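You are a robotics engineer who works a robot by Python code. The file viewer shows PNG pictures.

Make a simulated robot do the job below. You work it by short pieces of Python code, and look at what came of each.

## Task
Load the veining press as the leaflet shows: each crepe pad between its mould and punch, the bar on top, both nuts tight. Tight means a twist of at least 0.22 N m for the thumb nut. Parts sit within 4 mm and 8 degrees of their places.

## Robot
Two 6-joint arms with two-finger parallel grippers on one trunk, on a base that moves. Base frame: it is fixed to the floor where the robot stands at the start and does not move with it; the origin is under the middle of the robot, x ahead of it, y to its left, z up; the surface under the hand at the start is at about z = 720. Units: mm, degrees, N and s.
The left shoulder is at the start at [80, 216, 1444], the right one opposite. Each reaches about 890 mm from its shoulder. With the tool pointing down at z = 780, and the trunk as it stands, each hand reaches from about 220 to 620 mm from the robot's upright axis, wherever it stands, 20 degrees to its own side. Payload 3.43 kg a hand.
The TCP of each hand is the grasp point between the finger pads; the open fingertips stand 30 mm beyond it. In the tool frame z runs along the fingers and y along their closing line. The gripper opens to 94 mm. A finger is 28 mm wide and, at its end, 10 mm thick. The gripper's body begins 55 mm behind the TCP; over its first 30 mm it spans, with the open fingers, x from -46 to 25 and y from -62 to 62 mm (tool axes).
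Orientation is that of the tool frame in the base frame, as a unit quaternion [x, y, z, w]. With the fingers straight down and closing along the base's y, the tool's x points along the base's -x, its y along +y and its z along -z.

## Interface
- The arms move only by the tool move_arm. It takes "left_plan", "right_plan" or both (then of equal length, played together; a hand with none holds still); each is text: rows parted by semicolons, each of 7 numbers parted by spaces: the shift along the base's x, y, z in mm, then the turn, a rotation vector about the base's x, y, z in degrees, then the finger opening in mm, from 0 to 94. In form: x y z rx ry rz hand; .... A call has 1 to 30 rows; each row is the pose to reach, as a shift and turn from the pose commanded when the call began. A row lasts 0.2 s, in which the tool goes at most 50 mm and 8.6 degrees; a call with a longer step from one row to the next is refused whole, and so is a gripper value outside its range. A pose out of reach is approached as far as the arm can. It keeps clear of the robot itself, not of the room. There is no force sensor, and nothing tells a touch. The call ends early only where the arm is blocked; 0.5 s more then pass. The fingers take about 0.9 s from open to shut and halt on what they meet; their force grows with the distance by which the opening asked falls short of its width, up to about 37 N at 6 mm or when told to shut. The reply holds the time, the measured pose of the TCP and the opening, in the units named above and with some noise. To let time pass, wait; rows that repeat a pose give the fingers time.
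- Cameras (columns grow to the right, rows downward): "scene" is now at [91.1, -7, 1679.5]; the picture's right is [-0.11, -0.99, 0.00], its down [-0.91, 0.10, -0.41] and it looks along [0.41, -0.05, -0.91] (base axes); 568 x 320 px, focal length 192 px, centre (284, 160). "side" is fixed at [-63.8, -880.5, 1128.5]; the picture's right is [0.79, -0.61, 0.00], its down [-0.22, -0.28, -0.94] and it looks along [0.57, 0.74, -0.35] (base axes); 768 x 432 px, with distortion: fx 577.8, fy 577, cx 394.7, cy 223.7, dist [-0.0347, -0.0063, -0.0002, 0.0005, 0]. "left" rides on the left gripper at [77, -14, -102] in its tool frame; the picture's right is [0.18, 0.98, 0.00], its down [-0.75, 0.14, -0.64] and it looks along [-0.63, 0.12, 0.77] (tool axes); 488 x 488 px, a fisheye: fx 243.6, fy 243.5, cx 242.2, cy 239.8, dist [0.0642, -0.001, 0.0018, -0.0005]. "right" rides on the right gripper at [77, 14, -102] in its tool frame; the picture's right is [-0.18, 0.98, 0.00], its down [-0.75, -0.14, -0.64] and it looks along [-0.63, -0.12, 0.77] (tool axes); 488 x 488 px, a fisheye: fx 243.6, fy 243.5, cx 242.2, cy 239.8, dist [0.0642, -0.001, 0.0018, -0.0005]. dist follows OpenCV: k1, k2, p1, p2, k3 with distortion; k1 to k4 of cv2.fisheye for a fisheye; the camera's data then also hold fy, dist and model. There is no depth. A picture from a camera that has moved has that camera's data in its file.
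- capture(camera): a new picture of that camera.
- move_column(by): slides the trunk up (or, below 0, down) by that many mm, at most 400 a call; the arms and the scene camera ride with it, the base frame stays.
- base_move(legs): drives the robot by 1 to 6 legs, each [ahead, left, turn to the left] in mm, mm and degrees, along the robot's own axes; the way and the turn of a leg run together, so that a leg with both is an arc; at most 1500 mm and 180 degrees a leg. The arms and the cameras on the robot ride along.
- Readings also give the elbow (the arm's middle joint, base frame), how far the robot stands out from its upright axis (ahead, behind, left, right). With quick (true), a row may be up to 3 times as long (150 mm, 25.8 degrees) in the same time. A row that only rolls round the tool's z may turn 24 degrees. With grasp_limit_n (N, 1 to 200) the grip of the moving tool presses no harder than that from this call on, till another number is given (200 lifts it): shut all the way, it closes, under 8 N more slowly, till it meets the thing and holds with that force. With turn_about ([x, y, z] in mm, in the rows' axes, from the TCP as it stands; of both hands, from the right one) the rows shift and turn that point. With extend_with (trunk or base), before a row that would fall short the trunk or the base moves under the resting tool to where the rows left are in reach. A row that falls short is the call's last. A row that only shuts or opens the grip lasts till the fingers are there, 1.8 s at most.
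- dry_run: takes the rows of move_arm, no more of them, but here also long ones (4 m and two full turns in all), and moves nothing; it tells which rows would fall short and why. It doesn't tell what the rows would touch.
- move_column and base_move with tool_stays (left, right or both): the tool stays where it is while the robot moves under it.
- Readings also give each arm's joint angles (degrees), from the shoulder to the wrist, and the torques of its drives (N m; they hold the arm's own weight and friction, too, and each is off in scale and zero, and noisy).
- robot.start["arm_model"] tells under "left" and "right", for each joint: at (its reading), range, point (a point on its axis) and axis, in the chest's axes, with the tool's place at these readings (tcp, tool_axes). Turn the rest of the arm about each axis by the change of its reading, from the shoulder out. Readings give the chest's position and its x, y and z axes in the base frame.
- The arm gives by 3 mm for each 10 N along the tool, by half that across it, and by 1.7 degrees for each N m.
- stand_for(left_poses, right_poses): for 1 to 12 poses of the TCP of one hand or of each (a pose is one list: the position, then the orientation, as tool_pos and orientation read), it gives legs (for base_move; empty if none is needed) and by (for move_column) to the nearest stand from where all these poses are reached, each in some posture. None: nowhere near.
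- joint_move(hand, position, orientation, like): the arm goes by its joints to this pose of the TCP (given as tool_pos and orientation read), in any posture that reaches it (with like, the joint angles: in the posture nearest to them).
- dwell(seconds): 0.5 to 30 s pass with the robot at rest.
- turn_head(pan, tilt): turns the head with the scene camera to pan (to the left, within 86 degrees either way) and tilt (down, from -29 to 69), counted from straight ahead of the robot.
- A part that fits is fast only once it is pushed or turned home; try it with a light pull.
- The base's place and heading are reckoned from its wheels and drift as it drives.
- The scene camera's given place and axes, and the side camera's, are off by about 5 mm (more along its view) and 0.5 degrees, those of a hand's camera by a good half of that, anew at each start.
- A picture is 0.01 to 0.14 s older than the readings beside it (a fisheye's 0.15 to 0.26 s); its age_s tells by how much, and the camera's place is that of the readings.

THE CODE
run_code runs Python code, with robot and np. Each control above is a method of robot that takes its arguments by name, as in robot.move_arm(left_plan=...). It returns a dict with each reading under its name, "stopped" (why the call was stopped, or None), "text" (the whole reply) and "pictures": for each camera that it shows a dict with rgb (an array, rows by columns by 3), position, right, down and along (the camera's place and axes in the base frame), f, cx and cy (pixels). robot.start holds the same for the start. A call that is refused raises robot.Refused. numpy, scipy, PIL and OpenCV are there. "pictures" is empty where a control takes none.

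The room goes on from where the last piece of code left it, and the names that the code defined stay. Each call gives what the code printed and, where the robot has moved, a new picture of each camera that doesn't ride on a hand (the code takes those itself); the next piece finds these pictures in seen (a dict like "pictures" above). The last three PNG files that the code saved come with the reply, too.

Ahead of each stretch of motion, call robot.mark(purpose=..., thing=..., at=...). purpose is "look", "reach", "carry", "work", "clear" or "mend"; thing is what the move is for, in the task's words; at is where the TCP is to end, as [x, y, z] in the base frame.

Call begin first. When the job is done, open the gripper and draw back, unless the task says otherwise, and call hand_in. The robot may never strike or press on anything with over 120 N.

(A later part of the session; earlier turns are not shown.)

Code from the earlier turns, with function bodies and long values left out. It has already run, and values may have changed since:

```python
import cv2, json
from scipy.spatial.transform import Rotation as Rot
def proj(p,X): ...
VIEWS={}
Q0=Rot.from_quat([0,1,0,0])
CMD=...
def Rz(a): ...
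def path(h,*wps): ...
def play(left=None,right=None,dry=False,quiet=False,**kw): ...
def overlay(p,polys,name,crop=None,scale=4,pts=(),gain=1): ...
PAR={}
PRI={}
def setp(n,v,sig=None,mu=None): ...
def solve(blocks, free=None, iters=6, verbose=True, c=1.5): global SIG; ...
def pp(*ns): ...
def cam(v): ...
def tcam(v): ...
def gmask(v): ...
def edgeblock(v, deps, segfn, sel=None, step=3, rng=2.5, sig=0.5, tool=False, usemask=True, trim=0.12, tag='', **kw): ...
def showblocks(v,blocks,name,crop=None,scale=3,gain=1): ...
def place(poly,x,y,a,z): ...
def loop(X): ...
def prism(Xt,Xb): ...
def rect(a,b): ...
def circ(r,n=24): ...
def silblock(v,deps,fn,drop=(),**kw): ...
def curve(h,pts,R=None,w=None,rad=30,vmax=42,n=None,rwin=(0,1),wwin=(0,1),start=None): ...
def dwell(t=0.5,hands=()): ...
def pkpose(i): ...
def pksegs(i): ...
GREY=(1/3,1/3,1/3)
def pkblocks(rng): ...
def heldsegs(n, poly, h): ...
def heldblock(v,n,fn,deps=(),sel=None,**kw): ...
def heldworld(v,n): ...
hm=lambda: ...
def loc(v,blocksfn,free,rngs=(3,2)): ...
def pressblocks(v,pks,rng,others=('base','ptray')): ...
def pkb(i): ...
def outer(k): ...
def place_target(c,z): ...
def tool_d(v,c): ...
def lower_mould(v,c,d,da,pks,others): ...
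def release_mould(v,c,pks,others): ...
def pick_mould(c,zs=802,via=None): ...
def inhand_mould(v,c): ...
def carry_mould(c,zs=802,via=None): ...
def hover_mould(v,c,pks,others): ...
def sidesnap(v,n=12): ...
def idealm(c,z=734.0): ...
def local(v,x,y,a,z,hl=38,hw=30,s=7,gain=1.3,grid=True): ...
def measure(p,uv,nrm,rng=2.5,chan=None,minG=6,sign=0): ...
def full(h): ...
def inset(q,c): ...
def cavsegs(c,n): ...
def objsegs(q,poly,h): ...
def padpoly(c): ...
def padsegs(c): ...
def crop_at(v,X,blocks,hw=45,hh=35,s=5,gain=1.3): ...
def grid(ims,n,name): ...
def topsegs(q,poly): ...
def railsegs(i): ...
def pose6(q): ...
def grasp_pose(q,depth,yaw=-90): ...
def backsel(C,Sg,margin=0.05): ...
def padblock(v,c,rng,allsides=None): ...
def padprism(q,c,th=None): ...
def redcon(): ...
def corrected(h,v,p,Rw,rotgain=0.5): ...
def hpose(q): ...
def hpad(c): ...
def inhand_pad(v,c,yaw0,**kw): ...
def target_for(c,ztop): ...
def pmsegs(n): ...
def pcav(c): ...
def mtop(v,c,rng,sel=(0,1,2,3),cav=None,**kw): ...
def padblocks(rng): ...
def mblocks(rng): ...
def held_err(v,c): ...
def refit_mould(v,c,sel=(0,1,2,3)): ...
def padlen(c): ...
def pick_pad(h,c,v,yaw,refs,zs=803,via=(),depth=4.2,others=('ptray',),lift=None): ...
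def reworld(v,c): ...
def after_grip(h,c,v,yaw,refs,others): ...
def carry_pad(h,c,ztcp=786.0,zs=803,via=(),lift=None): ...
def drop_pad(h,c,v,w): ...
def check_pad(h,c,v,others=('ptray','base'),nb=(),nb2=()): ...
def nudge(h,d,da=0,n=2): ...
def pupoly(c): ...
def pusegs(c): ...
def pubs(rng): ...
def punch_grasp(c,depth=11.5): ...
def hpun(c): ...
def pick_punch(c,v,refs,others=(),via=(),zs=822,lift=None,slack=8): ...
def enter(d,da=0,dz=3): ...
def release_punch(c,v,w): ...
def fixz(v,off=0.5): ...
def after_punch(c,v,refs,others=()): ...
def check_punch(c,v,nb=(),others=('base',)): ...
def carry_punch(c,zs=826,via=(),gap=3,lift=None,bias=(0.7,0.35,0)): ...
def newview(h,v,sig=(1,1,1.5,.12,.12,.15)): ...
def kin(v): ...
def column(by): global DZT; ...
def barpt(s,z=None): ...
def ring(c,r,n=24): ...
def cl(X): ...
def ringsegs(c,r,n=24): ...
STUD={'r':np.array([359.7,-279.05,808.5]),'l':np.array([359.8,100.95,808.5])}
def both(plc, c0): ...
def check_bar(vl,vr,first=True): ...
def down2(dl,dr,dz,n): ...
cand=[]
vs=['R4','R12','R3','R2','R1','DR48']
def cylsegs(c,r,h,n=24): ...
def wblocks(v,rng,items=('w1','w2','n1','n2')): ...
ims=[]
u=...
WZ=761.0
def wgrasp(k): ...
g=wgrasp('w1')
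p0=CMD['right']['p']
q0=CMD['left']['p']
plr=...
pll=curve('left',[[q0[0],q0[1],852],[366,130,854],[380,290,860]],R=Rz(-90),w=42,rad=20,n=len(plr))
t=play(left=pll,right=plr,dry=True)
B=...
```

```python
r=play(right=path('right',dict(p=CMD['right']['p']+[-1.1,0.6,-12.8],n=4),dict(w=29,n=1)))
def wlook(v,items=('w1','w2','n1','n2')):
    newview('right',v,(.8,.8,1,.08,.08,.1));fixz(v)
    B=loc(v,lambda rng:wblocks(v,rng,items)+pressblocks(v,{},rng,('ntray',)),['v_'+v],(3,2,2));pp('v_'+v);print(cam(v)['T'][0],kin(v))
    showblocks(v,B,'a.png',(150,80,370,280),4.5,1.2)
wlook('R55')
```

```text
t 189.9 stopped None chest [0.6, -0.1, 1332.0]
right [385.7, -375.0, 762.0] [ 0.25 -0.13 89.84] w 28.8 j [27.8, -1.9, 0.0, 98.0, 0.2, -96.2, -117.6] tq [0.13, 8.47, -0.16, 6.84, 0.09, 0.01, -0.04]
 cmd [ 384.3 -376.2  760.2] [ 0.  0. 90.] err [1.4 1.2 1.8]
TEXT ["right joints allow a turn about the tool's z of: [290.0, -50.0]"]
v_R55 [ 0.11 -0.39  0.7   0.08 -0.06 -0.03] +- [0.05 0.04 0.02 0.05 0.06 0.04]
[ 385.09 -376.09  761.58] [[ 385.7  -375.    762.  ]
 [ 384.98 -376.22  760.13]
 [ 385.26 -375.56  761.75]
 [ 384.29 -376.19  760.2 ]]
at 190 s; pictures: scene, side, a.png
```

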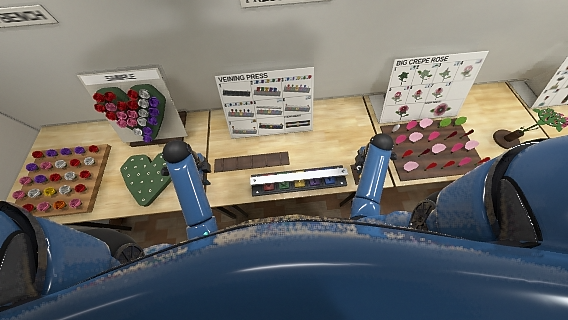

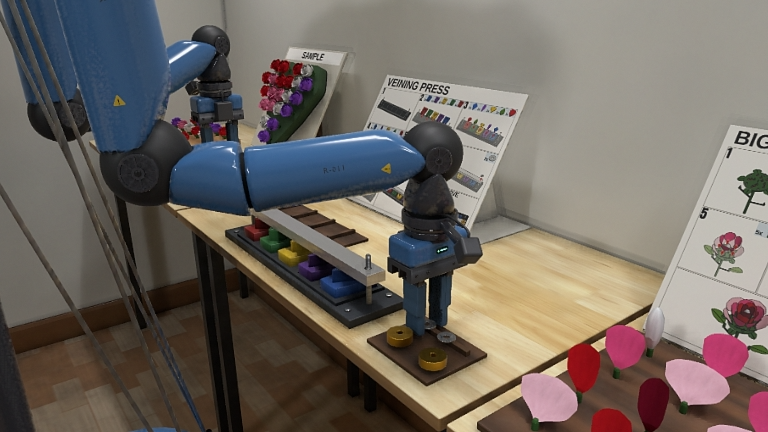

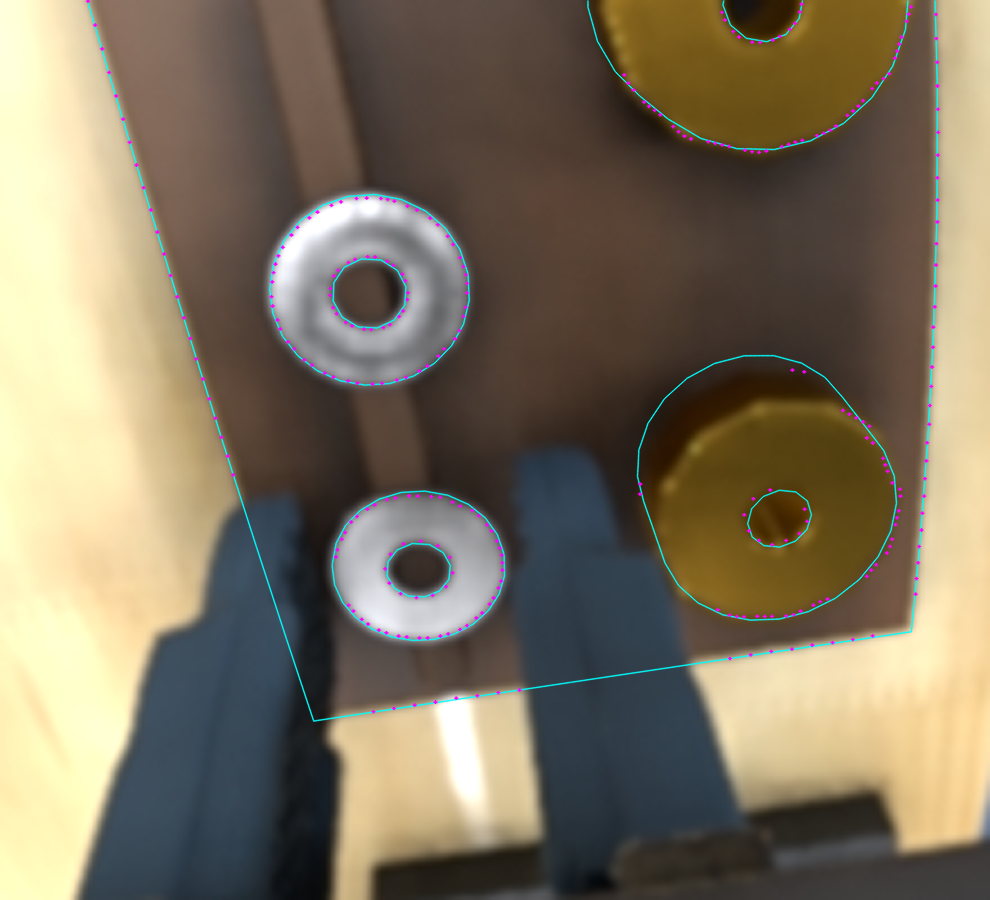

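```python
c=CMD['right'];r=play(right=[(c['p'],c['R'],0)]*3,grasp_limit_n=10)
def discpts(q,r,dz=0,n=24):
    # q: x,y,z (centre of top face, tool frame), tilt about tool x, tool y
    return Rot.from_rotvec([q[3],q[4],0],degrees=True).apply(np.c_[circ(r,n),np.full(n,dz)])+q[:3]
def heldwasher(v,rng):
    return [heldblock(v,'hw',lambda:prism(discpts(PAR['hw'],PAR['wd'][0]),discpts(PAR['hw'],PAR['wd'][0],PAR['wd'][2])),sel=range(24),rng=rng,step=1.5,minG=6,usemask=True),
            edgeblock(v,['hw'],lambda:loop(discpts(PAR['hw'],PAR['wd'][1],0,12)),tool=True,rng=min(rng,1.5),step=1.5,minG=6,usemask=False)]
def after_washer(k,v):
    newview('right',v,(.8,.8,1,.08,.08,.1));fixz(v)
    B=loc(v,lambda rng:wblocks(v,rng,[i for i in ('w2','n1','n2') if i!=k])+pressblocks(v,{},rng,('ntray',)),['v_'+v],(3,2,2))
    pos,Rt=cam(v)['T'];x=Rt.inv().apply(PAR[k]-pos);print('tcp',pos,'expected',x)
    setp('hw',[x[0],0,x[2],0,0],[2,1,.05,.1,4])
    B=loc(v,lambda rng:heldwasher(v,rng),['hw'],(3,2,1.5));pp('hw')
    u=np.round(proj(tcam(v),PAR['hw'][:3])).astype(int)
    showblocks(v,B,'a.png',(u[0]-40,u[1]-40,u[0]+40,u[1]+40),10,1.2)
after_washer('w1','R56')
```

```text
t 191.3 stopped None chest [0.5, -0.1, 1332.0]
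right [384.7, -376.1, 760.4] [ 0.25 -0.13 89.84] w 23.3 j [27.9, -1.9, 0.0, 98.0, 0.2, -96.2, -117.7] tq [-0.04, 8.01, -0.19, 6.63, 0.12, -0.02, -0.04]
 cmd [ 384.3 -376.2  760.2] [ 0.  0. 90.] err [0.4 0.1 0.2]
TEXT ["right joints allow a turn about the tool's z of: [290.0, -50.0]"]
tcp [ 384.27 -376.52  761.27] expected [ 0.4  -1.12 25.51]
hw [ 1.1  -0.14 25.51 -0.    1.34] +- [0.07 0.09 0.05 0.1  0.54]
at 191 s; pictures: scene, side, a.png
```

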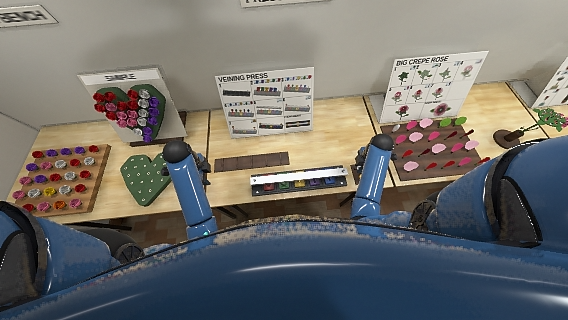

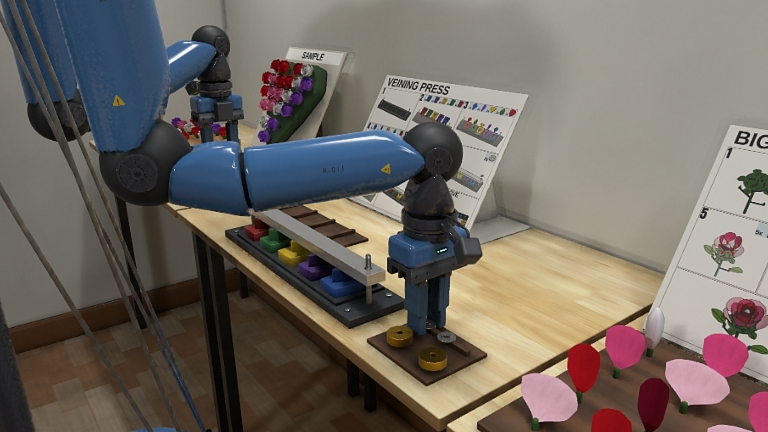

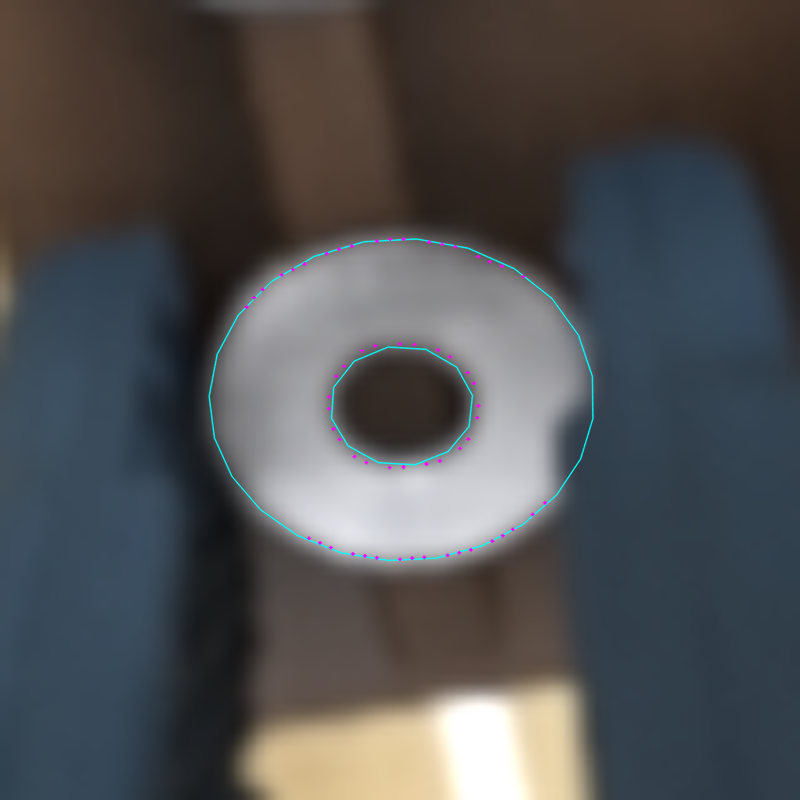

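```python
vs=['R4','R12','R3','R2','DR48','R54','R55']
setp('wd',[12,4.5,1.6],[.5,.5,.3])
def wblocks(v,rng,items=('w1','w2','n1','n2')):
    B=[]
    for k in items:
        d=k[0]+'d'
        if k[0]=='w': B.append(silblock(v,[k,d],lambda k=k,d=d:cylsegs(PAR[k],PAR[d][0],PAR[d][2]),rng=rng,step=2,minG=5,tag=k))
        else: B.append(silblock(v,[k,d],lambda k=k,d=d:cylsegs(PAR[k],PAR[d][0],PAR[d][2]),rng=rng,step=2,minG=5,chan=(1,.5,-1.5),tag=k))
        B.append(edgeblock(v,[k,d],lambda k=k,d=d:ringsegs(PAR[k],PAR[d][1],12),rng=min(rng,1.5),step=2,minG=5,sig=1.0,tag=k+'h'))
    return B
setp('nd',[16,4.3,12],[1,1,1.5])
for rng in (3,2,1.5):
    B=[b for v in vs for b in wblocks(v,rng)+pressblocks(v,{},rng,('ntray',))]
    solve(B,free=['w1','w2','wd','n1','n2','nd','v_R54','v_R55'])
for k in ['w1','w2','wd','n1','n2','nd','v_R54','v_R55']: pp(k)
ims=[]
for v in vs[:2]+vs[3:]:
    u=np.round(proj(cam(v),[362,-405,735])).astype(int);x0=int(np.clip(u[0]-60,0,368));y0=int(np.clip(u[1]-60,0,312))
    ims.append(showblocks(v,B,None,(x0,y0,x0+120,y0+120),4))
grid(ims,3,'a.png')
# which views see stud tips
for k in 'rl':
    o=[]
    for v in VIEWS:
        if VIEWS[v]['cam'] in ('left','right'):
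            c=cam(v);u=proj(c,STUD[k]);d=STUD[k]-c['position']
            if 5<u[0]<483 and 5<u[1]<300 and np.linalg.norm(d)<200 and gmask(v)[int(u[1]),int(u[0])] and np.abs(PAR['v_'+v]).sum()>0: o.append((v,tuple(np.round(d).astype(int).tolist())))
    print(k,o)
```

```text
median |r| 0.3712762636271572 n 1942
median |r| 0.34523994826983395 n 1907
median |r| 0.33621010466782886 n 1873
w1 [ 385.44 -376.75  735.76] +- [0.05 0.07 0.12]
w2 [ 383.7  -416.45  735.84] +- [0.04 0.04 0.09]
wd [11.68  4.64  1.21] +- [0.03 0.06 0.12]
n1 [ 336.77 -380.15  741.64] +- [0.06 0.07 0.09]
n2 [ 336.07 -444.04  741.58] +- [0.05 0.04 0.1 ]
nd [16.3   4.46 10.98] +- [0.03 0.06 0.11]
v_R54 [-0.07 -0.57  1.33 -0.02  0.22  0.07] +- [0.07 0.06 0.02 0.06 0.06 0.04]
v_R55 [ 0.19 -0.4   0.7   0.12  0.   -0.01] +- [0.06 0.05 0.02 0.06 0.06 0.04]
r [('R21', (14, 28, -78)), ('R22', (16, 26, -74)), ('R23', (15, 27, -70)), ('R26', (14, 28, -81)), ('R27', (15, 27, -78)), ('R28', (16, 28, -79)), ('R47', (18, 26, -96)), ('R48', (15, 27, -86))]
l [('L6', (13, -28, -87)), ('L7', (13, -30, -80)), ('L8', (13, -29, -80)), ('L9', (12, -28, -81)), ('L15', (-107, -102, -61))]
at 191 s; pictures: a.png
```

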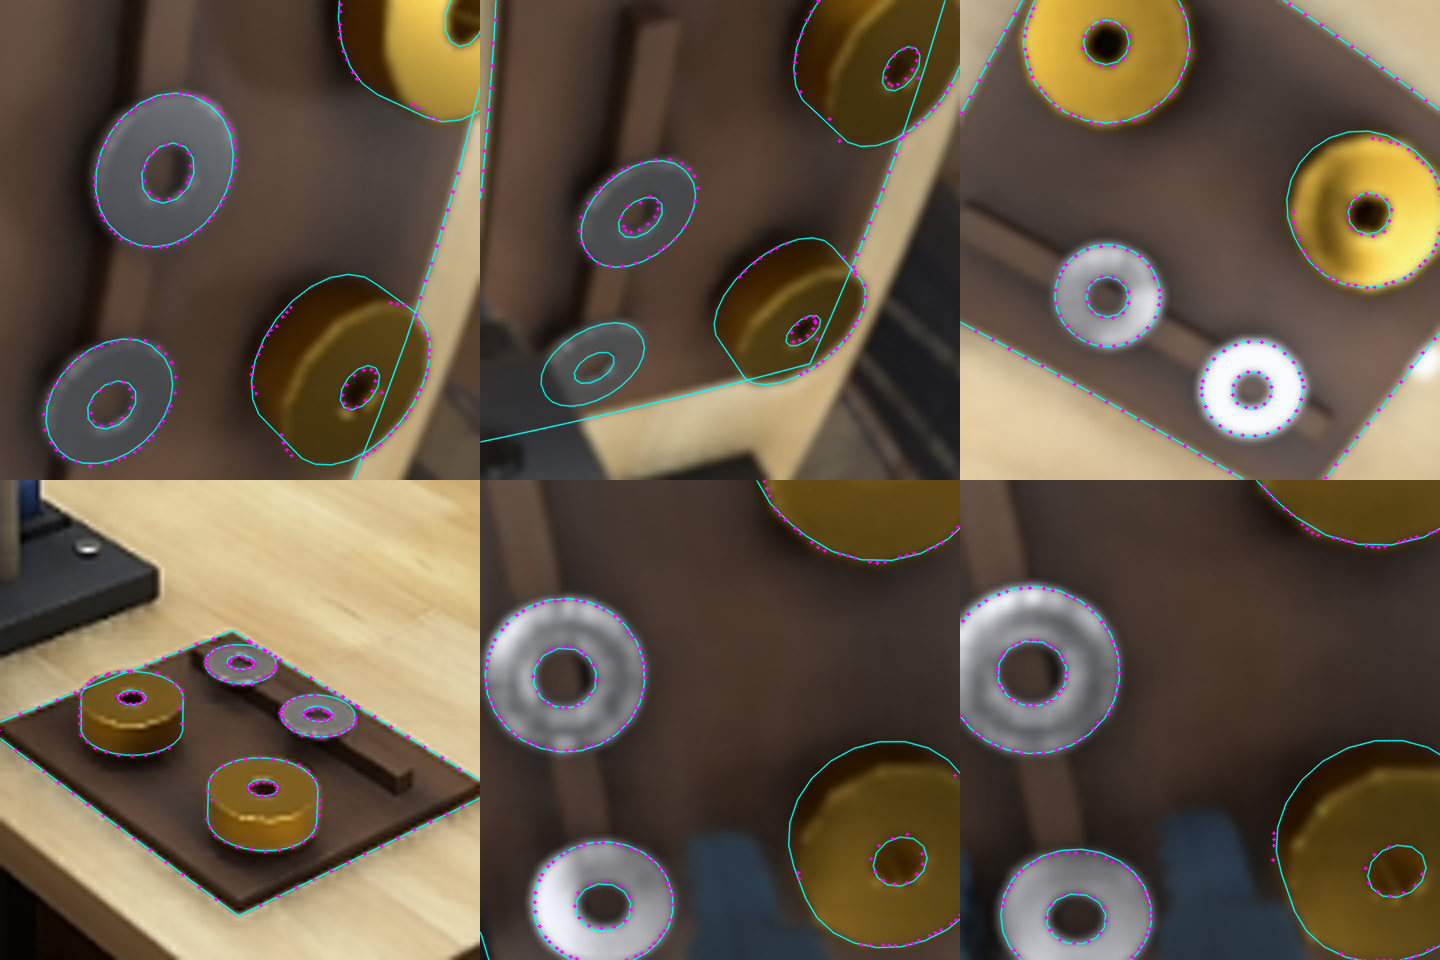

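```python
setp('sr',STUD['r'],[1,1,1.5]);setp('sl',STUD['l'],[1,1,1.5]);setp('sd',[3.3],[.5])
svs=[(v,'sr') for v in ('R21','R23','R26','R28','R47','R48','R51','R52','R53')]+[(v,'sl') for v in ('L6','L7','L9','L27','L28','L29')]
for rng in (2.5,2,1.5):
    B=[edgeblock(v,[k,'sd'],lambda k=k:ringsegs(PAR[k],PAR['sd'][0],12),rng=rng,step=1.5,minG=8,chan=GREY,sign=-1,usemask=False) for v,k in svs]
    solve(B,free=['sr','sl','sd'])
for k in ('sr','sl','sd'):pp(k)
ims=[]
for v,k in svs:
    u=np.round(proj(cam(v),PAR[k])).astype(int);ims.append(showblocks(v,B,None,(u[0]-16,u[1]-16,u[0]+16,u[1]+16),9))
grid(ims,5,'a.png')
```

```text
median |r| 1.0563597156220013 n 106
median |r| 0.7481228145694778 n 96
median |r| 0.6216214060468688 n 86
sr [ 358.92 -279.    807.42] +- [0.11 0.12 0.58]
sl [360.07  99.83 805.06] +- [0.1  0.15 0.53]
sd [3.33] +- [0.03]
at 191 s; pictures: a.png
```

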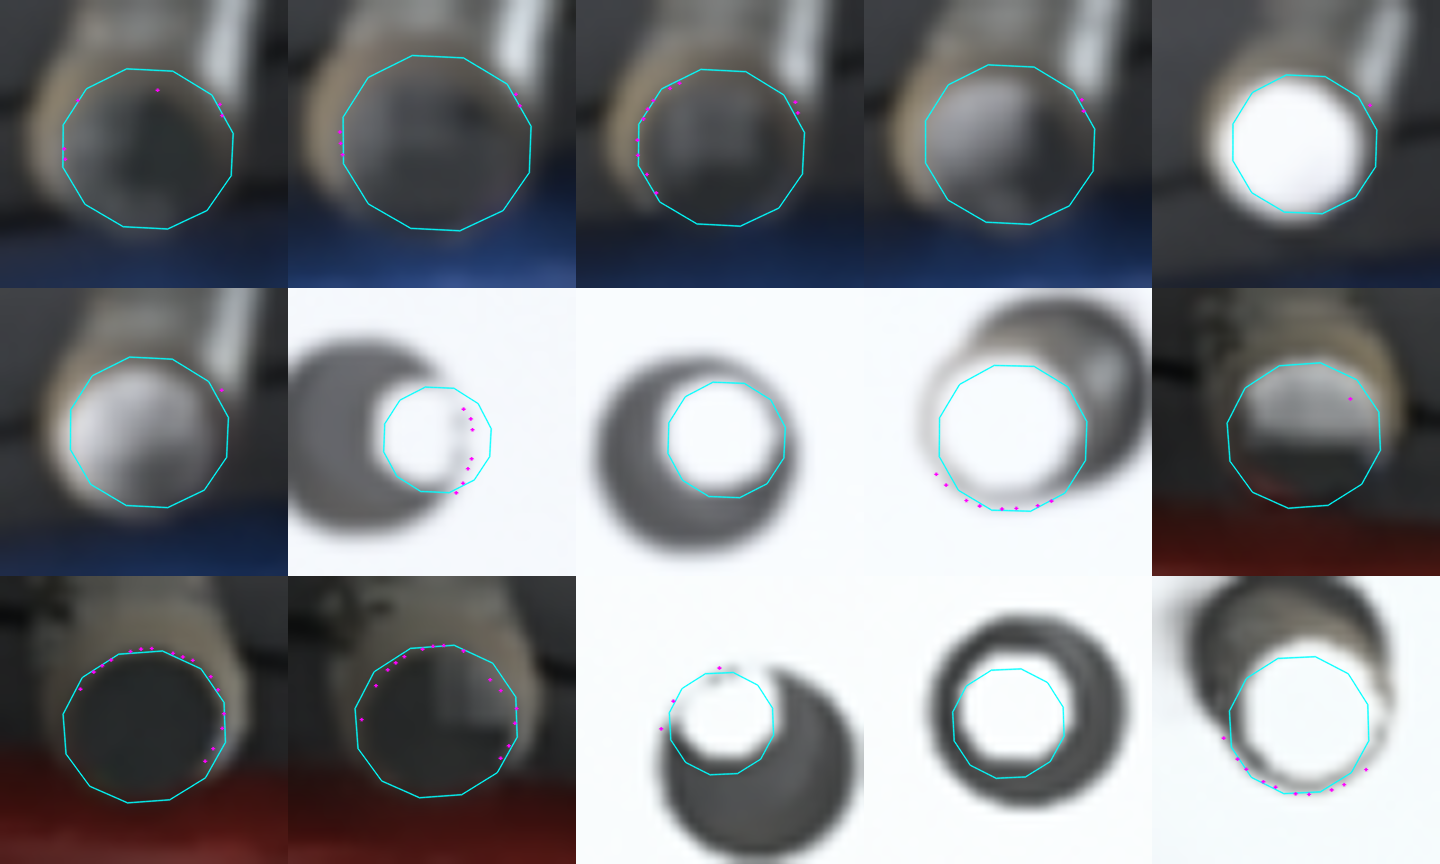

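```python
setp('sr',STUD['r'],[1,1,2]);setp('sl',STUD['l'],[1,1,2]);setp('sd',[3.2],[.5])
svs=[('R47','sr',1),('R48','sr',1),('R51','sr',1),('R52','sr',1),('R53','sr',1),('L7','sl',-1),('L9','sl',-1),('L27','sl',1),('L28','sl',1),('L29','sl',1)]
for rng in (2.5,2,1.5):
    B=[edgeblock(v,[k,'sd'],lambda k=k:ringsegs(PAR[k],PAR['sd'][0],12),rng=rng,step=1.5,minG=8 if s>0 else 3,chan=GREY,sign=s,usemask=False) for v,k,s in svs]
    solve(B,free=['sr','sl','sd'])
for k in ('sr','sl','sd'):pp(k)
ims=[]
for v,k,s in svs:
    u=np.round(proj(cam(v),PAR[k])).astype(int);ims.append(showblocks(v,B,None,(u[0]-16,u[1]-16,u[0]+16,u[1]+16),9))
grid(ims,5,'a.png')
ims=[]
for v,k in (('DR42','r'),('DR42','l'),('DR54','r')):
    c=cam(v);P=STUD[k];u=np.round(proj(c,P-[0,0,10])).astype(int)
    ims.append(overlay(c,[cl(ring(P,3.2)),cl(ring(np.array([P[0],P[1],788.5]),5.3))],None,(u[0]-15,u[1]-15,u[0]+15,u[1]+20),16,gain=1.1))
grid(ims,3,'c.png')
```

```text
median |r| 0.5568842645154288 n 214
median |r| 0.5409993828044594 n 192
median |r| 0.5340556647753271 n 194
sr [ 358.98 -279.71  810.55] +- [0.05 0.06 0.25]
sl [359.89 101.03 807.66] +- [0.05 0.07 0.29]
sd [3.05] +- [0.02]
at 191 s; pictures: a.png, c.png
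```

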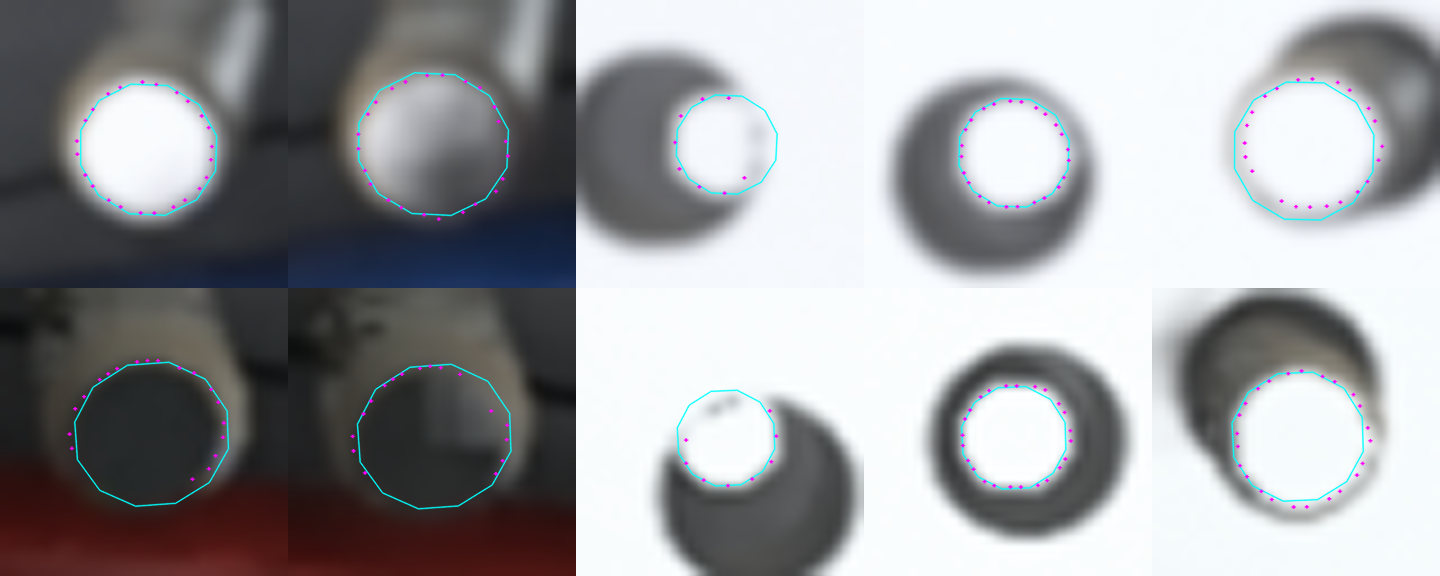

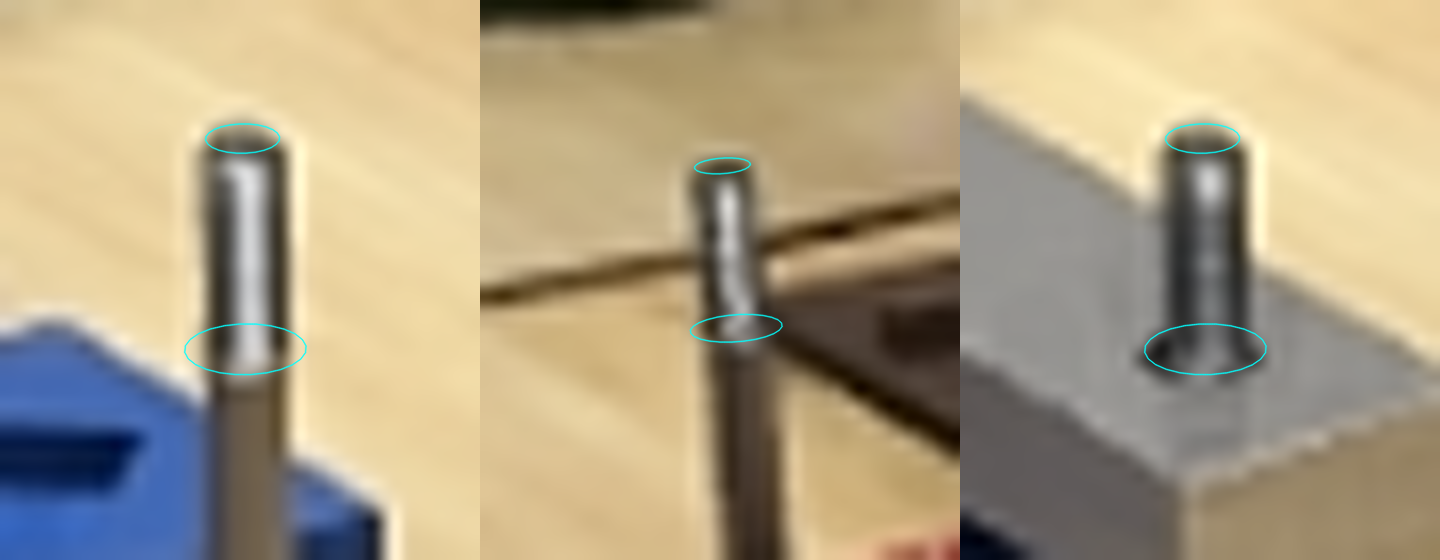

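```python
STUD={'r':np.array([359.4,-279.3,808.7]),'l':np.array([359.85,101.1,808.7])}
setp('barp',[359.7,-89.1,0,31.8,420.2,788.3],[1,1,.3,.3,.5,.5])
def barsegs():
    x,y,a,l,w,z=PAR['barp'];q=rect(l,w);return prism(place(q,x,y,a,z),place(q,x,y,a,z-15.8))
WT=1.7
def hover_target(k,q,th,gap,Rw=Rz(90)):
    return STUD[k]+[0,0,gap]-(Rw*Q0).apply(q[:3]+[0,0,th])
t=hover_target('r',PAR['hw'],WT,2.5);print(t)
p0=CMD['right']['p'];tc=t-[0.2,0.6,0.4]
pl=curve('right',[[p0[0],p0[1],815],[tc[0]+8,tc[1]-32,850],[tc[0],tc[1],850],tc+[0,0,1]],rad=20,vmax=26)+[(tc,Rz(90),0)]
print(np.round([p[0] for p in pl]))
robot.mark(purpose='carry',thing='washer',at=list(t-[0,0,18]))
r=play(right=pl,quiet=True);dwell(0.5,['right'])
def maskpoly(v,pts,tool=False):
    cv2.fillConvexPoly(gmask(v),cv2.convexHull(np.round(proj(tcam(v) if tool else cam(v),pts)).astype(np.int32)),0)
def locpress(v,k,extra=()):
    h=VIEWS[v]['cam'];b=barsegs().reshape(-1,3);ctr=np.r_[PAR['barp'][:2],780];big=ctr+(b-ctr)*[1.12,1.01,1.2]
    big=np.array([big[i]*(1-t)+big[j]*t for i in range(len(big)) for j in range(len(big)) for t in (0,.25,.5)]);big=big[np.abs(big[:,1]-STUD[k][1])<215]
    maskpoly(v,big)
    return loc(v,lambda rng:pressblocks(v,{},rng,('base',*extra)),['v_'+v],(3,2,2))
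def check_washer(k,v,extra=('ntray',)):
    newview('right',v,(.8,.8,1,.08,.08,.1));fixz(v);sidesnap('D'+v)
    old=PAR['hw'].copy();PRI['hw']=(old.copy(),np.array([2,1,.01,.1,4]))
    Bh=loc(v,lambda rng:heldwasher(v,rng),['hw'],(2,1.5));print('hw',PAR['hw'],'was',old)
    maskpoly(v,discpts(PAR['hw'],14),True)
    B=locpress(v,k,extra);pp('v_'+v);pos,Rt=cam(v)['T'];w=pos+Rt.apply(PAR['hw'][:3]+[0,0,WT]);print('tcp',pos,'kin',kin(v)[:3].mean(0),'cmd',CMD['right']['p'],'stud-washer',STUD[k]-w)
    showblocks(v,B+Bh,'b.png',(110,0,400,290),3,1.1)
    u=np.round(proj(cam(v),w)).astype(int);us=np.round(proj(cam('D'+v),w)).astype(int)
    st=[cl(ring(STUD[k],3.05)),cl(ring(np.r_[STUD[k][:2],788.3],4))];wa=[cl(pos+Rt.apply(discpts(PAR['hw'],r_))) for r_ in PAR['wd'][:2]]
    grid([overlay(cam(v),[],None,(u[0]-25,u[1]-28,u[0]+25,u[1]+22),9),overlay(cam(v),st+wa,None,(u[0]-25,u[1]-28,u[0]+25,u[1]+22),9),overlay(cam('D'+v),st+wa,None,(us[0]-25,us[1]-25,us[0]+25,us[1]+25),9)],3,'a.png')
    return STUD[k]-w
d=check_washer('r','R57')
```

```text
[ 359.26 -278.2   838.41]
[[ 384. -376.  766.]
 [ 384. -376.  781.]
 [ 384. -375.  804.]
 [ 380. -361.  822.]
 [ 375. -342.  833.]
 [ 370. -322.  844.]
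 [ 364. -300.  850.]
 [ 360. -283.  848.]
 [ 359. -279.  841.]
 [ 359. -279.  839.]
 [ 359. -279.  838.]]
TEXT ["right joints allow a turn about the tool's z of: [270.0, -70.0]"]
t 194.1 stopped None chest [0.6, -0.1, 1332.0]
right [359.0, -278.6, 839.4] [ 0.   -0.13 89.76] w 23.3 j [12.8, -9.9, 0.0, 120.0, 0.2, -110.2, -102.5] tq [-0.16, 5.72, -0.25, 6.5, 0.08, 0.09, 0.01]
hw [ 1.08 -0.96 25.51 -0.02 -4.5 ] was [ 1.1  -0.14 25.51 -0.    1.34]
v_R57 [-0.85  0.14  0.89  0.08  0.03 -0.01] +- [0.19 0.15 0.02 0.07 0.08 0.05]
tcp [ 358.   -278.43  839.37] kin [ 358.42 -278.41  839.09] cmd [ 359.06 -278.8   838.01] stud-washer [ 0.45  0.11 -3.46]
at 194 s; pictures: scene, side, b.png, a.png
```

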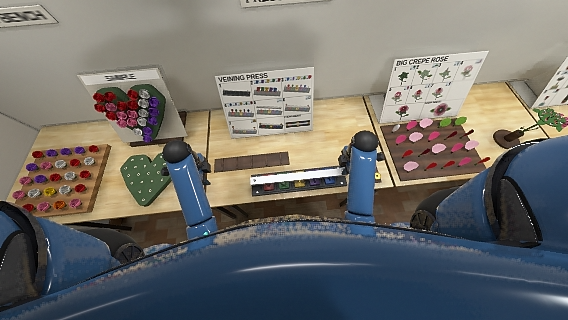

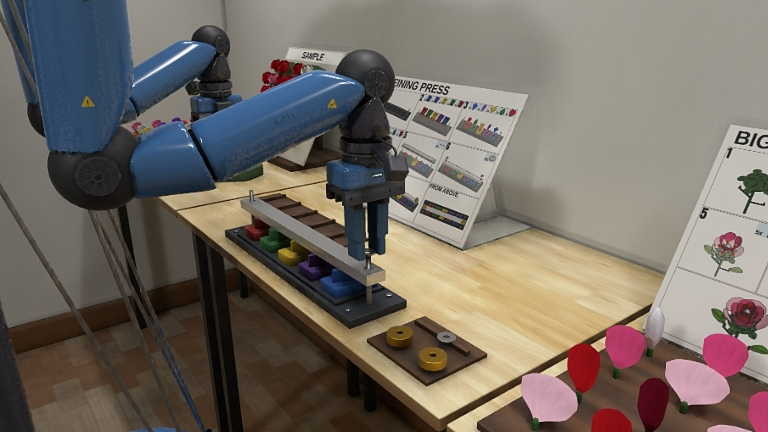

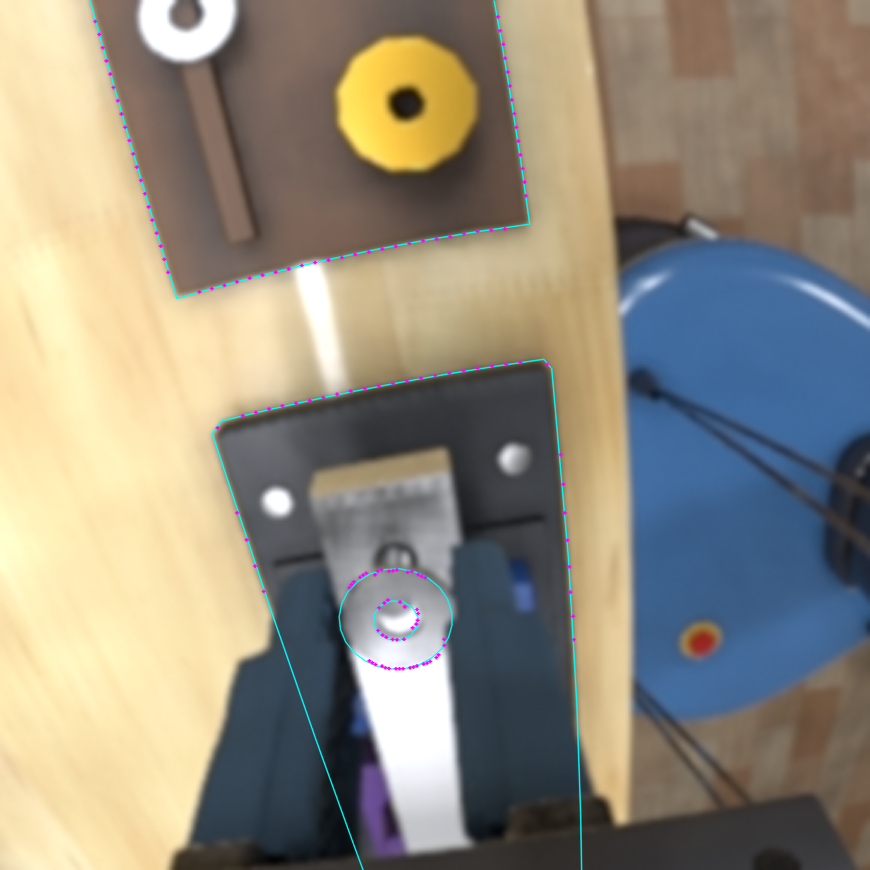

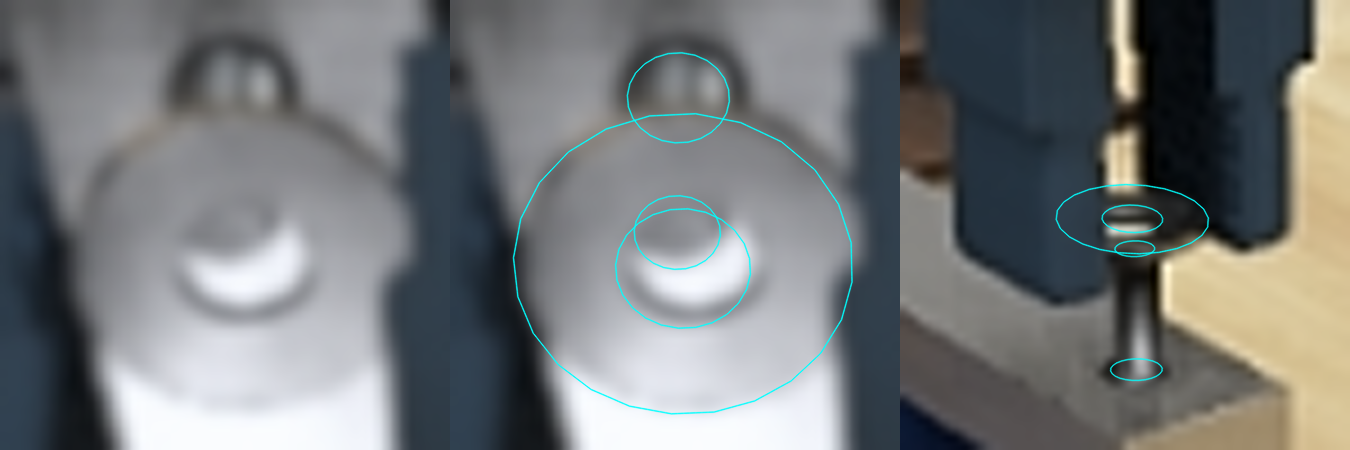

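```python
PAR['hw'][:]=[1.1,-0.14,25.51,0,1.3]
r=enter([1.0,-0.3,-3.4],dz=3.5)
def peek(k,v,q='hw',polys=None,hw=25):
    h='right' if v[0]=='R' else 'left'
    newview(h,v,(.8,.8,1,.08,.08,.1));fixz(v);sidesnap('D'+v);pos,Rt=cam(v)['T'];w=pos+Rt.apply(PAR[q][:3])
    u=np.round(proj(cam(v),w)).astype(int);us=np.round(proj(cam('D'+v),w)).astype(int);s=450/(2*hw)
    wa=polys(pos,Rt) if polys else [cl(pos+Rt.apply(discpts(PAR[q],r_))) for r_ in PAR['wd'][:2]]
    cr=(u[0]-hw,u[1]-hw-3,u[0]+hw,u[1]+hw-3)
    grid([overlay(cam(v),[],None,cr,s),overlay(cam(v),wa,None,cr,s),overlay(cam('D'+v),[],None,(us[0]-25,us[1]-25,us[0]+25,us[1]+25),9)],3,'a.png');print('tcp',pos)
peek('r','R58')
```

```text
t 195.7 stopped None chest [0.6, -0.1, 1332.0]
right [359.0, -278.5, 831.8] [ 0.   -0.13 89.76] w 23.3 j [12.9, -9.9, 0.0, 118.8, 0.2, -108.9, -102.6] tq [-0.32, 6.2, -0.22, 6.57, 0.04, -0.07, 0.01]
 cmd [ 360.1 -279.1  831.1] [ 0.  0. 90.] err [-1.1  0.6  0.7]
TEXT ["right joints allow a turn about the tool's z of: [270.0, -70.0]"]
tcp [ 359.72 -278.9   832.55]
at 196 s; pictures: scene, side, a.png
```

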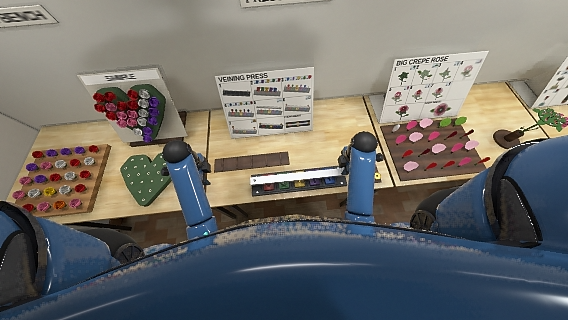

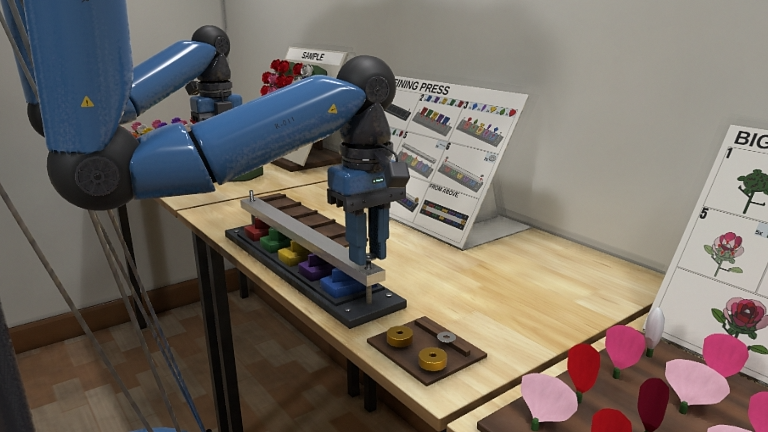

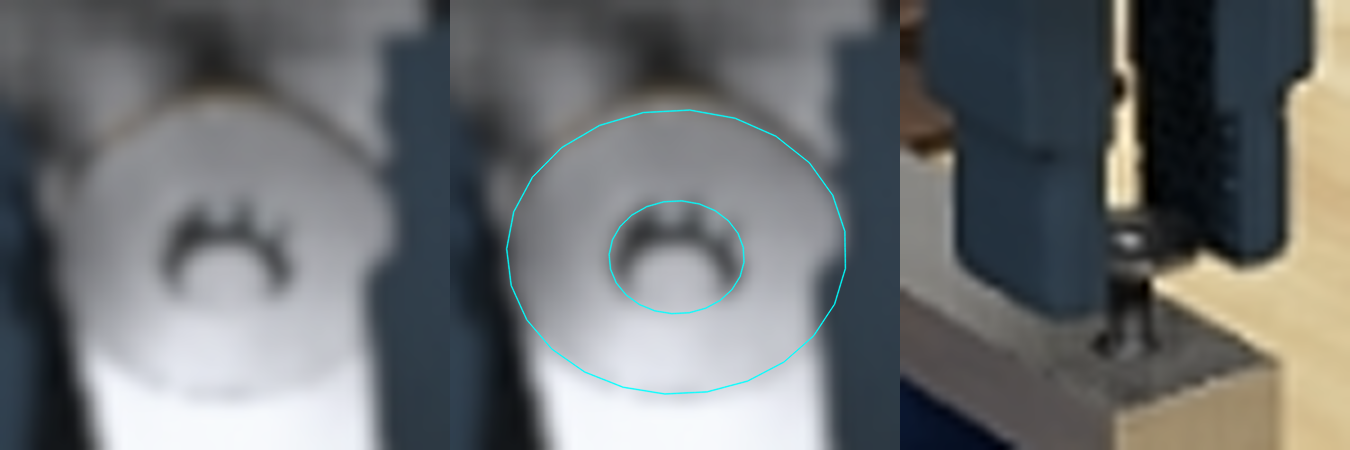

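```python
r=play(right=path('right',dict(p=CMD['right']['p']+[0,0,-12.0],n=4)))
robot.mark(purpose='clear',thing='washer',at=list(CMD['right']['p']))
r=play(right=path('right',dict(w=32,n=1),dict(n=1)))
peek('r','R59')
```

```text
t 196.7 stopped None chest [0.4, -0.2, 1332.0]
right [360.1, -277.1, 819.7] [ 0.13 -0.13 89.76] w 23.3 j [12.6, -10.2, 0.0, 116.8, 0.2, -106.8, -102.4] tq [-0.44, 5.76, -0.22, 6.72, 0.2, 0.14, 0.0]
 cmd [ 360.1 -279.1  819.1] [ 0.  0. 90.] err [0.  2.  0.6]
TEXT ["right joints allow a turn about the tool's z of: [270.0, -70.0]"]
t 197.7 stopped None chest [0.6, -0.1, 1332.0]
right [360.3, -277.0, 819.4] [ 0.13 -0.13 89.76] w 32.1 j [12.6, -10.2, 0.0, 116.8, 0.2, -106.7, -102.4] tq [0.17, 5.71, -0.25, 6.84, 0.08, 0.02, -0.04]
 cmd [ 360.1 -279.1  819.1] [ 0.  0. 90.] err [0.2 2.1 0.3]
TEXT ["right joints allow a turn about the tool's z of: [270.0, -70.0]"]
tcp [ 360.24 -278.09  819.85]
at 198 s; pictures: scene, side, a.png
```

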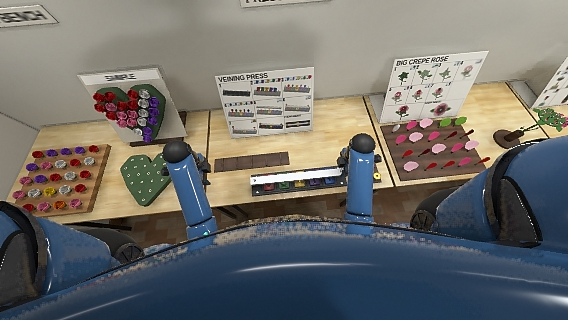

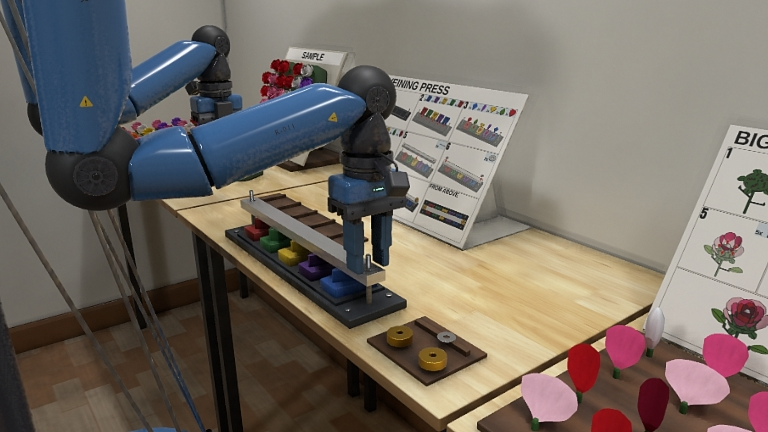

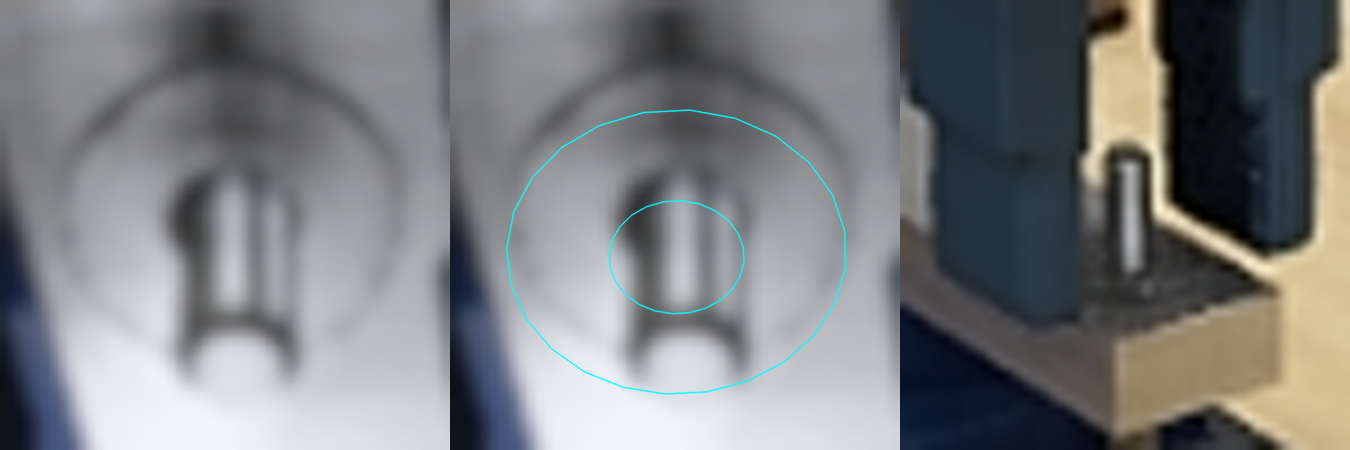

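```python
g=wgrasp('w2')+[-1.0,0.3,0];p0=CMD['right']['p']
plr=curve('right',[[p0[0],p0[1],845],[368,-322,845],[g[0],g[1],805],g+[0,0,10]],R=Rz(90),w=32,rad=18,vmax=34)
print(np.round([p[0] for p in plr]))
t=play(right=plr,dry=True)
if 'every row is in reach' in t:
    robot.mark(purpose='reach',thing='washer',at=list(g))
    r=play(right=plr+[plr[-1]])
    wlook('R60',('w2','n1','n2'));print('to go',wgrasp('w2')+[0,0,0.3]-cam('R60')['T'][0])
```

```text
[[ 360. -279.  827.]
 [ 362. -289.  843.]
 [ 367. -319.  843.]
 [ 372. -349.  834.]
 [ 377. -378.  821.]
 [ 381. -406.  808.]
 [ 383. -416.  786.]
 [ 383. -416.  774.]
 [ 383. -416.  771.]]
every row is in reach
t 199.8 stopped None chest [0.6, -0.1, 1332.0]
right [382.9, -417.1, 773.9] [ 0.13 -0.13 89.76] w 32.1 j [33.7, 1.1, 0.0, 96.7, 0.1, -98.1, -123.5] tq [-0.3, 9.06, -0.3, 7.24, 0.0, 0.11, 0.01]
 cmd [ 382.7 -416.1  771. ] [ 0.  0. 90.] err [ 0.2 -1.   2.9]
TEXT ["right joints allow a turn about the tool's z of: [290.0, -40.0]"]
v_R60 [-0.62 -0.32  1.02  0.03  0.31  0.13] +- [0.08 0.07 0.02 0.07 0.07 0.06]
[ 382.03 -416.86  773.16] [[ 382.9  -417.1   773.9 ]
 [ 382.16 -417.65  772.15]
 [ 382.16 -416.46  773.05]
 [ 382.7  -416.15  771.  ]]
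to go [  1.67   0.41 -11.86]
at 200 s; pictures: scene, side, a.png
```

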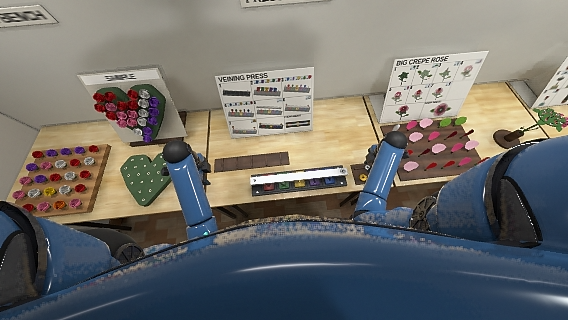

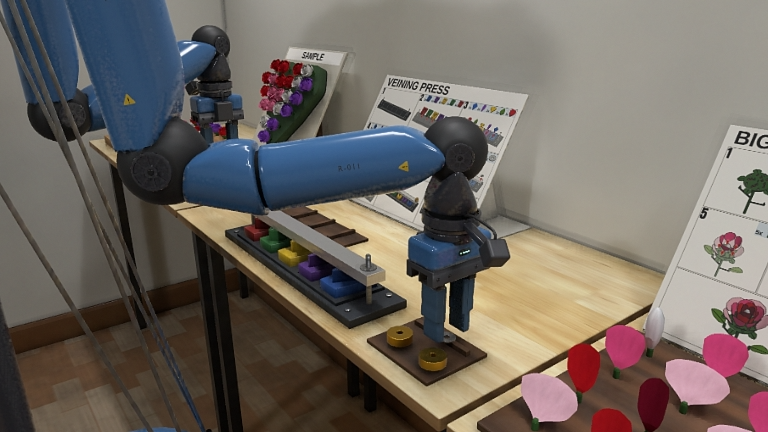

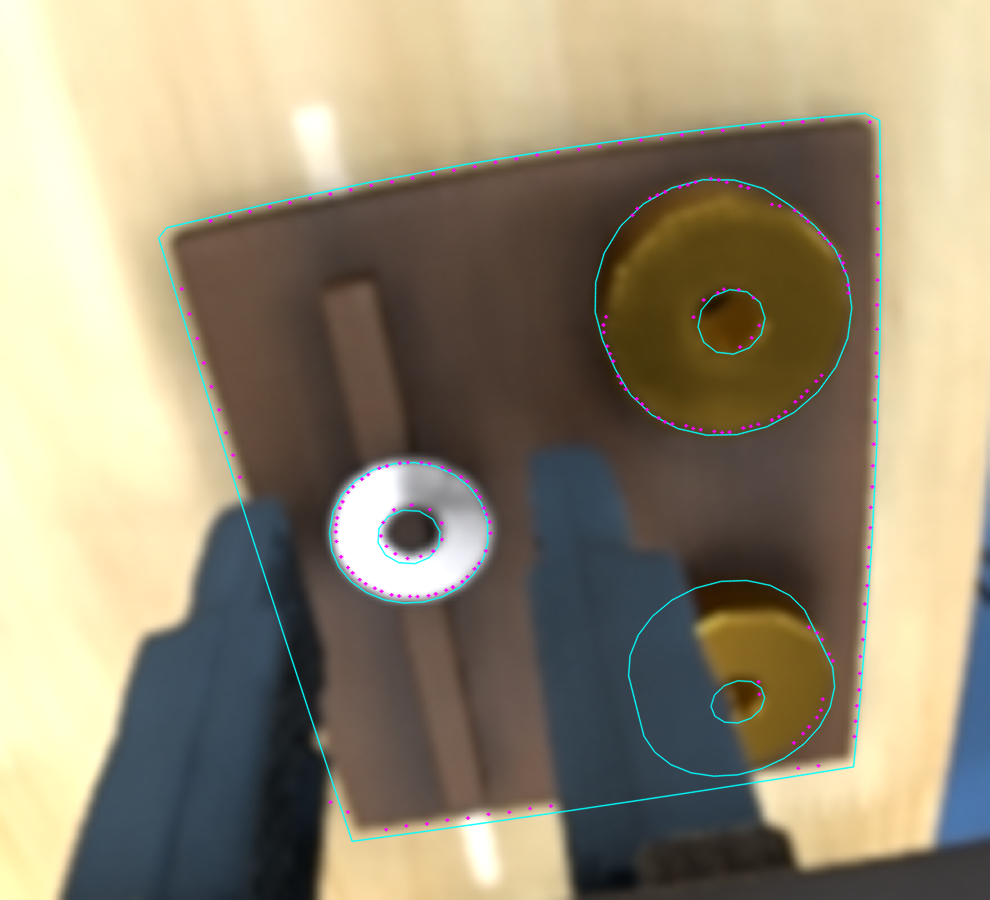

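```python
r=play(right=path('right',dict(p=CMD['right']['p']+[1.0,0.2,-11.0],n=4),dict(w=29,n=1)))
wlook('R61',('w2','n1','n2'));d=wgrasp('w2')+[0,0,0.3]-cam('R61')['T'][0];print('to go',d)
if abs(d[0])<1.3 and abs(d[2])<1.2:
    c=CMD['right'];r=play(right=[(c['p'],c['R'],0)]*3,grasp_limit_n=10)
    after_washer('w2','R62')
```

```text
t 201.5 stopped None chest [0.6, -0.1, 1332.0]
right [383.0, -415.7, 760.9] [ 0.13 -0.13 89.76] w 29.4 j [33.5, 1.1, 0.0, 94.5, 0.1, -95.8, -123.3] tq [0.07, 9.29, -0.28, 6.9, 0.08, 0.01, -0.04]
 cmd [ 383.7 -415.9  760. ] [ 0.  0. 90.] err [-0.7  0.2  0.9]
TEXT ["right joints allow a turn about the tool's z of: [290.0, -40.0]"]
v_R61 [-0.34 -0.34  0.96  0.   -0.05 -0.1 ] +- [0.06 0.06 0.02 0.07 0.06 0.05]
[ 383.05 -416.16  761.17] [[ 383.   -415.7   760.9 ]
 [ 383.27 -416.51  760.88]
 [ 383.17 -415.61  760.77]
 [ 383.7  -415.95  760.  ]]
to go [ 0.65 -0.29  0.13]
t 202.7 stopped None chest [0.5, -0.1, 1332.0]
right [384.1, -415.9, 760.2] [ 0.13 -0.13 89.76] w 23.6 j [33.4, 1.2, 0.0, 94.6, 0.1, -95.9, -123.3] tq [0.09, 9.4, -0.29, 6.68, 0.09, 0.07, -0.05]
 cmd [ 383.7 -415.9  760. ] [ 0.  0. 90.] err [0.4 0.  0.2]
TEXT ["right joints allow a turn about the tool's z of: [290.0, -40.0]"]
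tcp [ 383.26 -415.98  761.33] expected [ 0.55 -0.49 25.49]
hw [ 0.75 -0.08 25.49  0.   -0.65] +- [0.06 0.08 0.05 0.1  0.57]
at 203 s; pictures: scene, side, a.png
```

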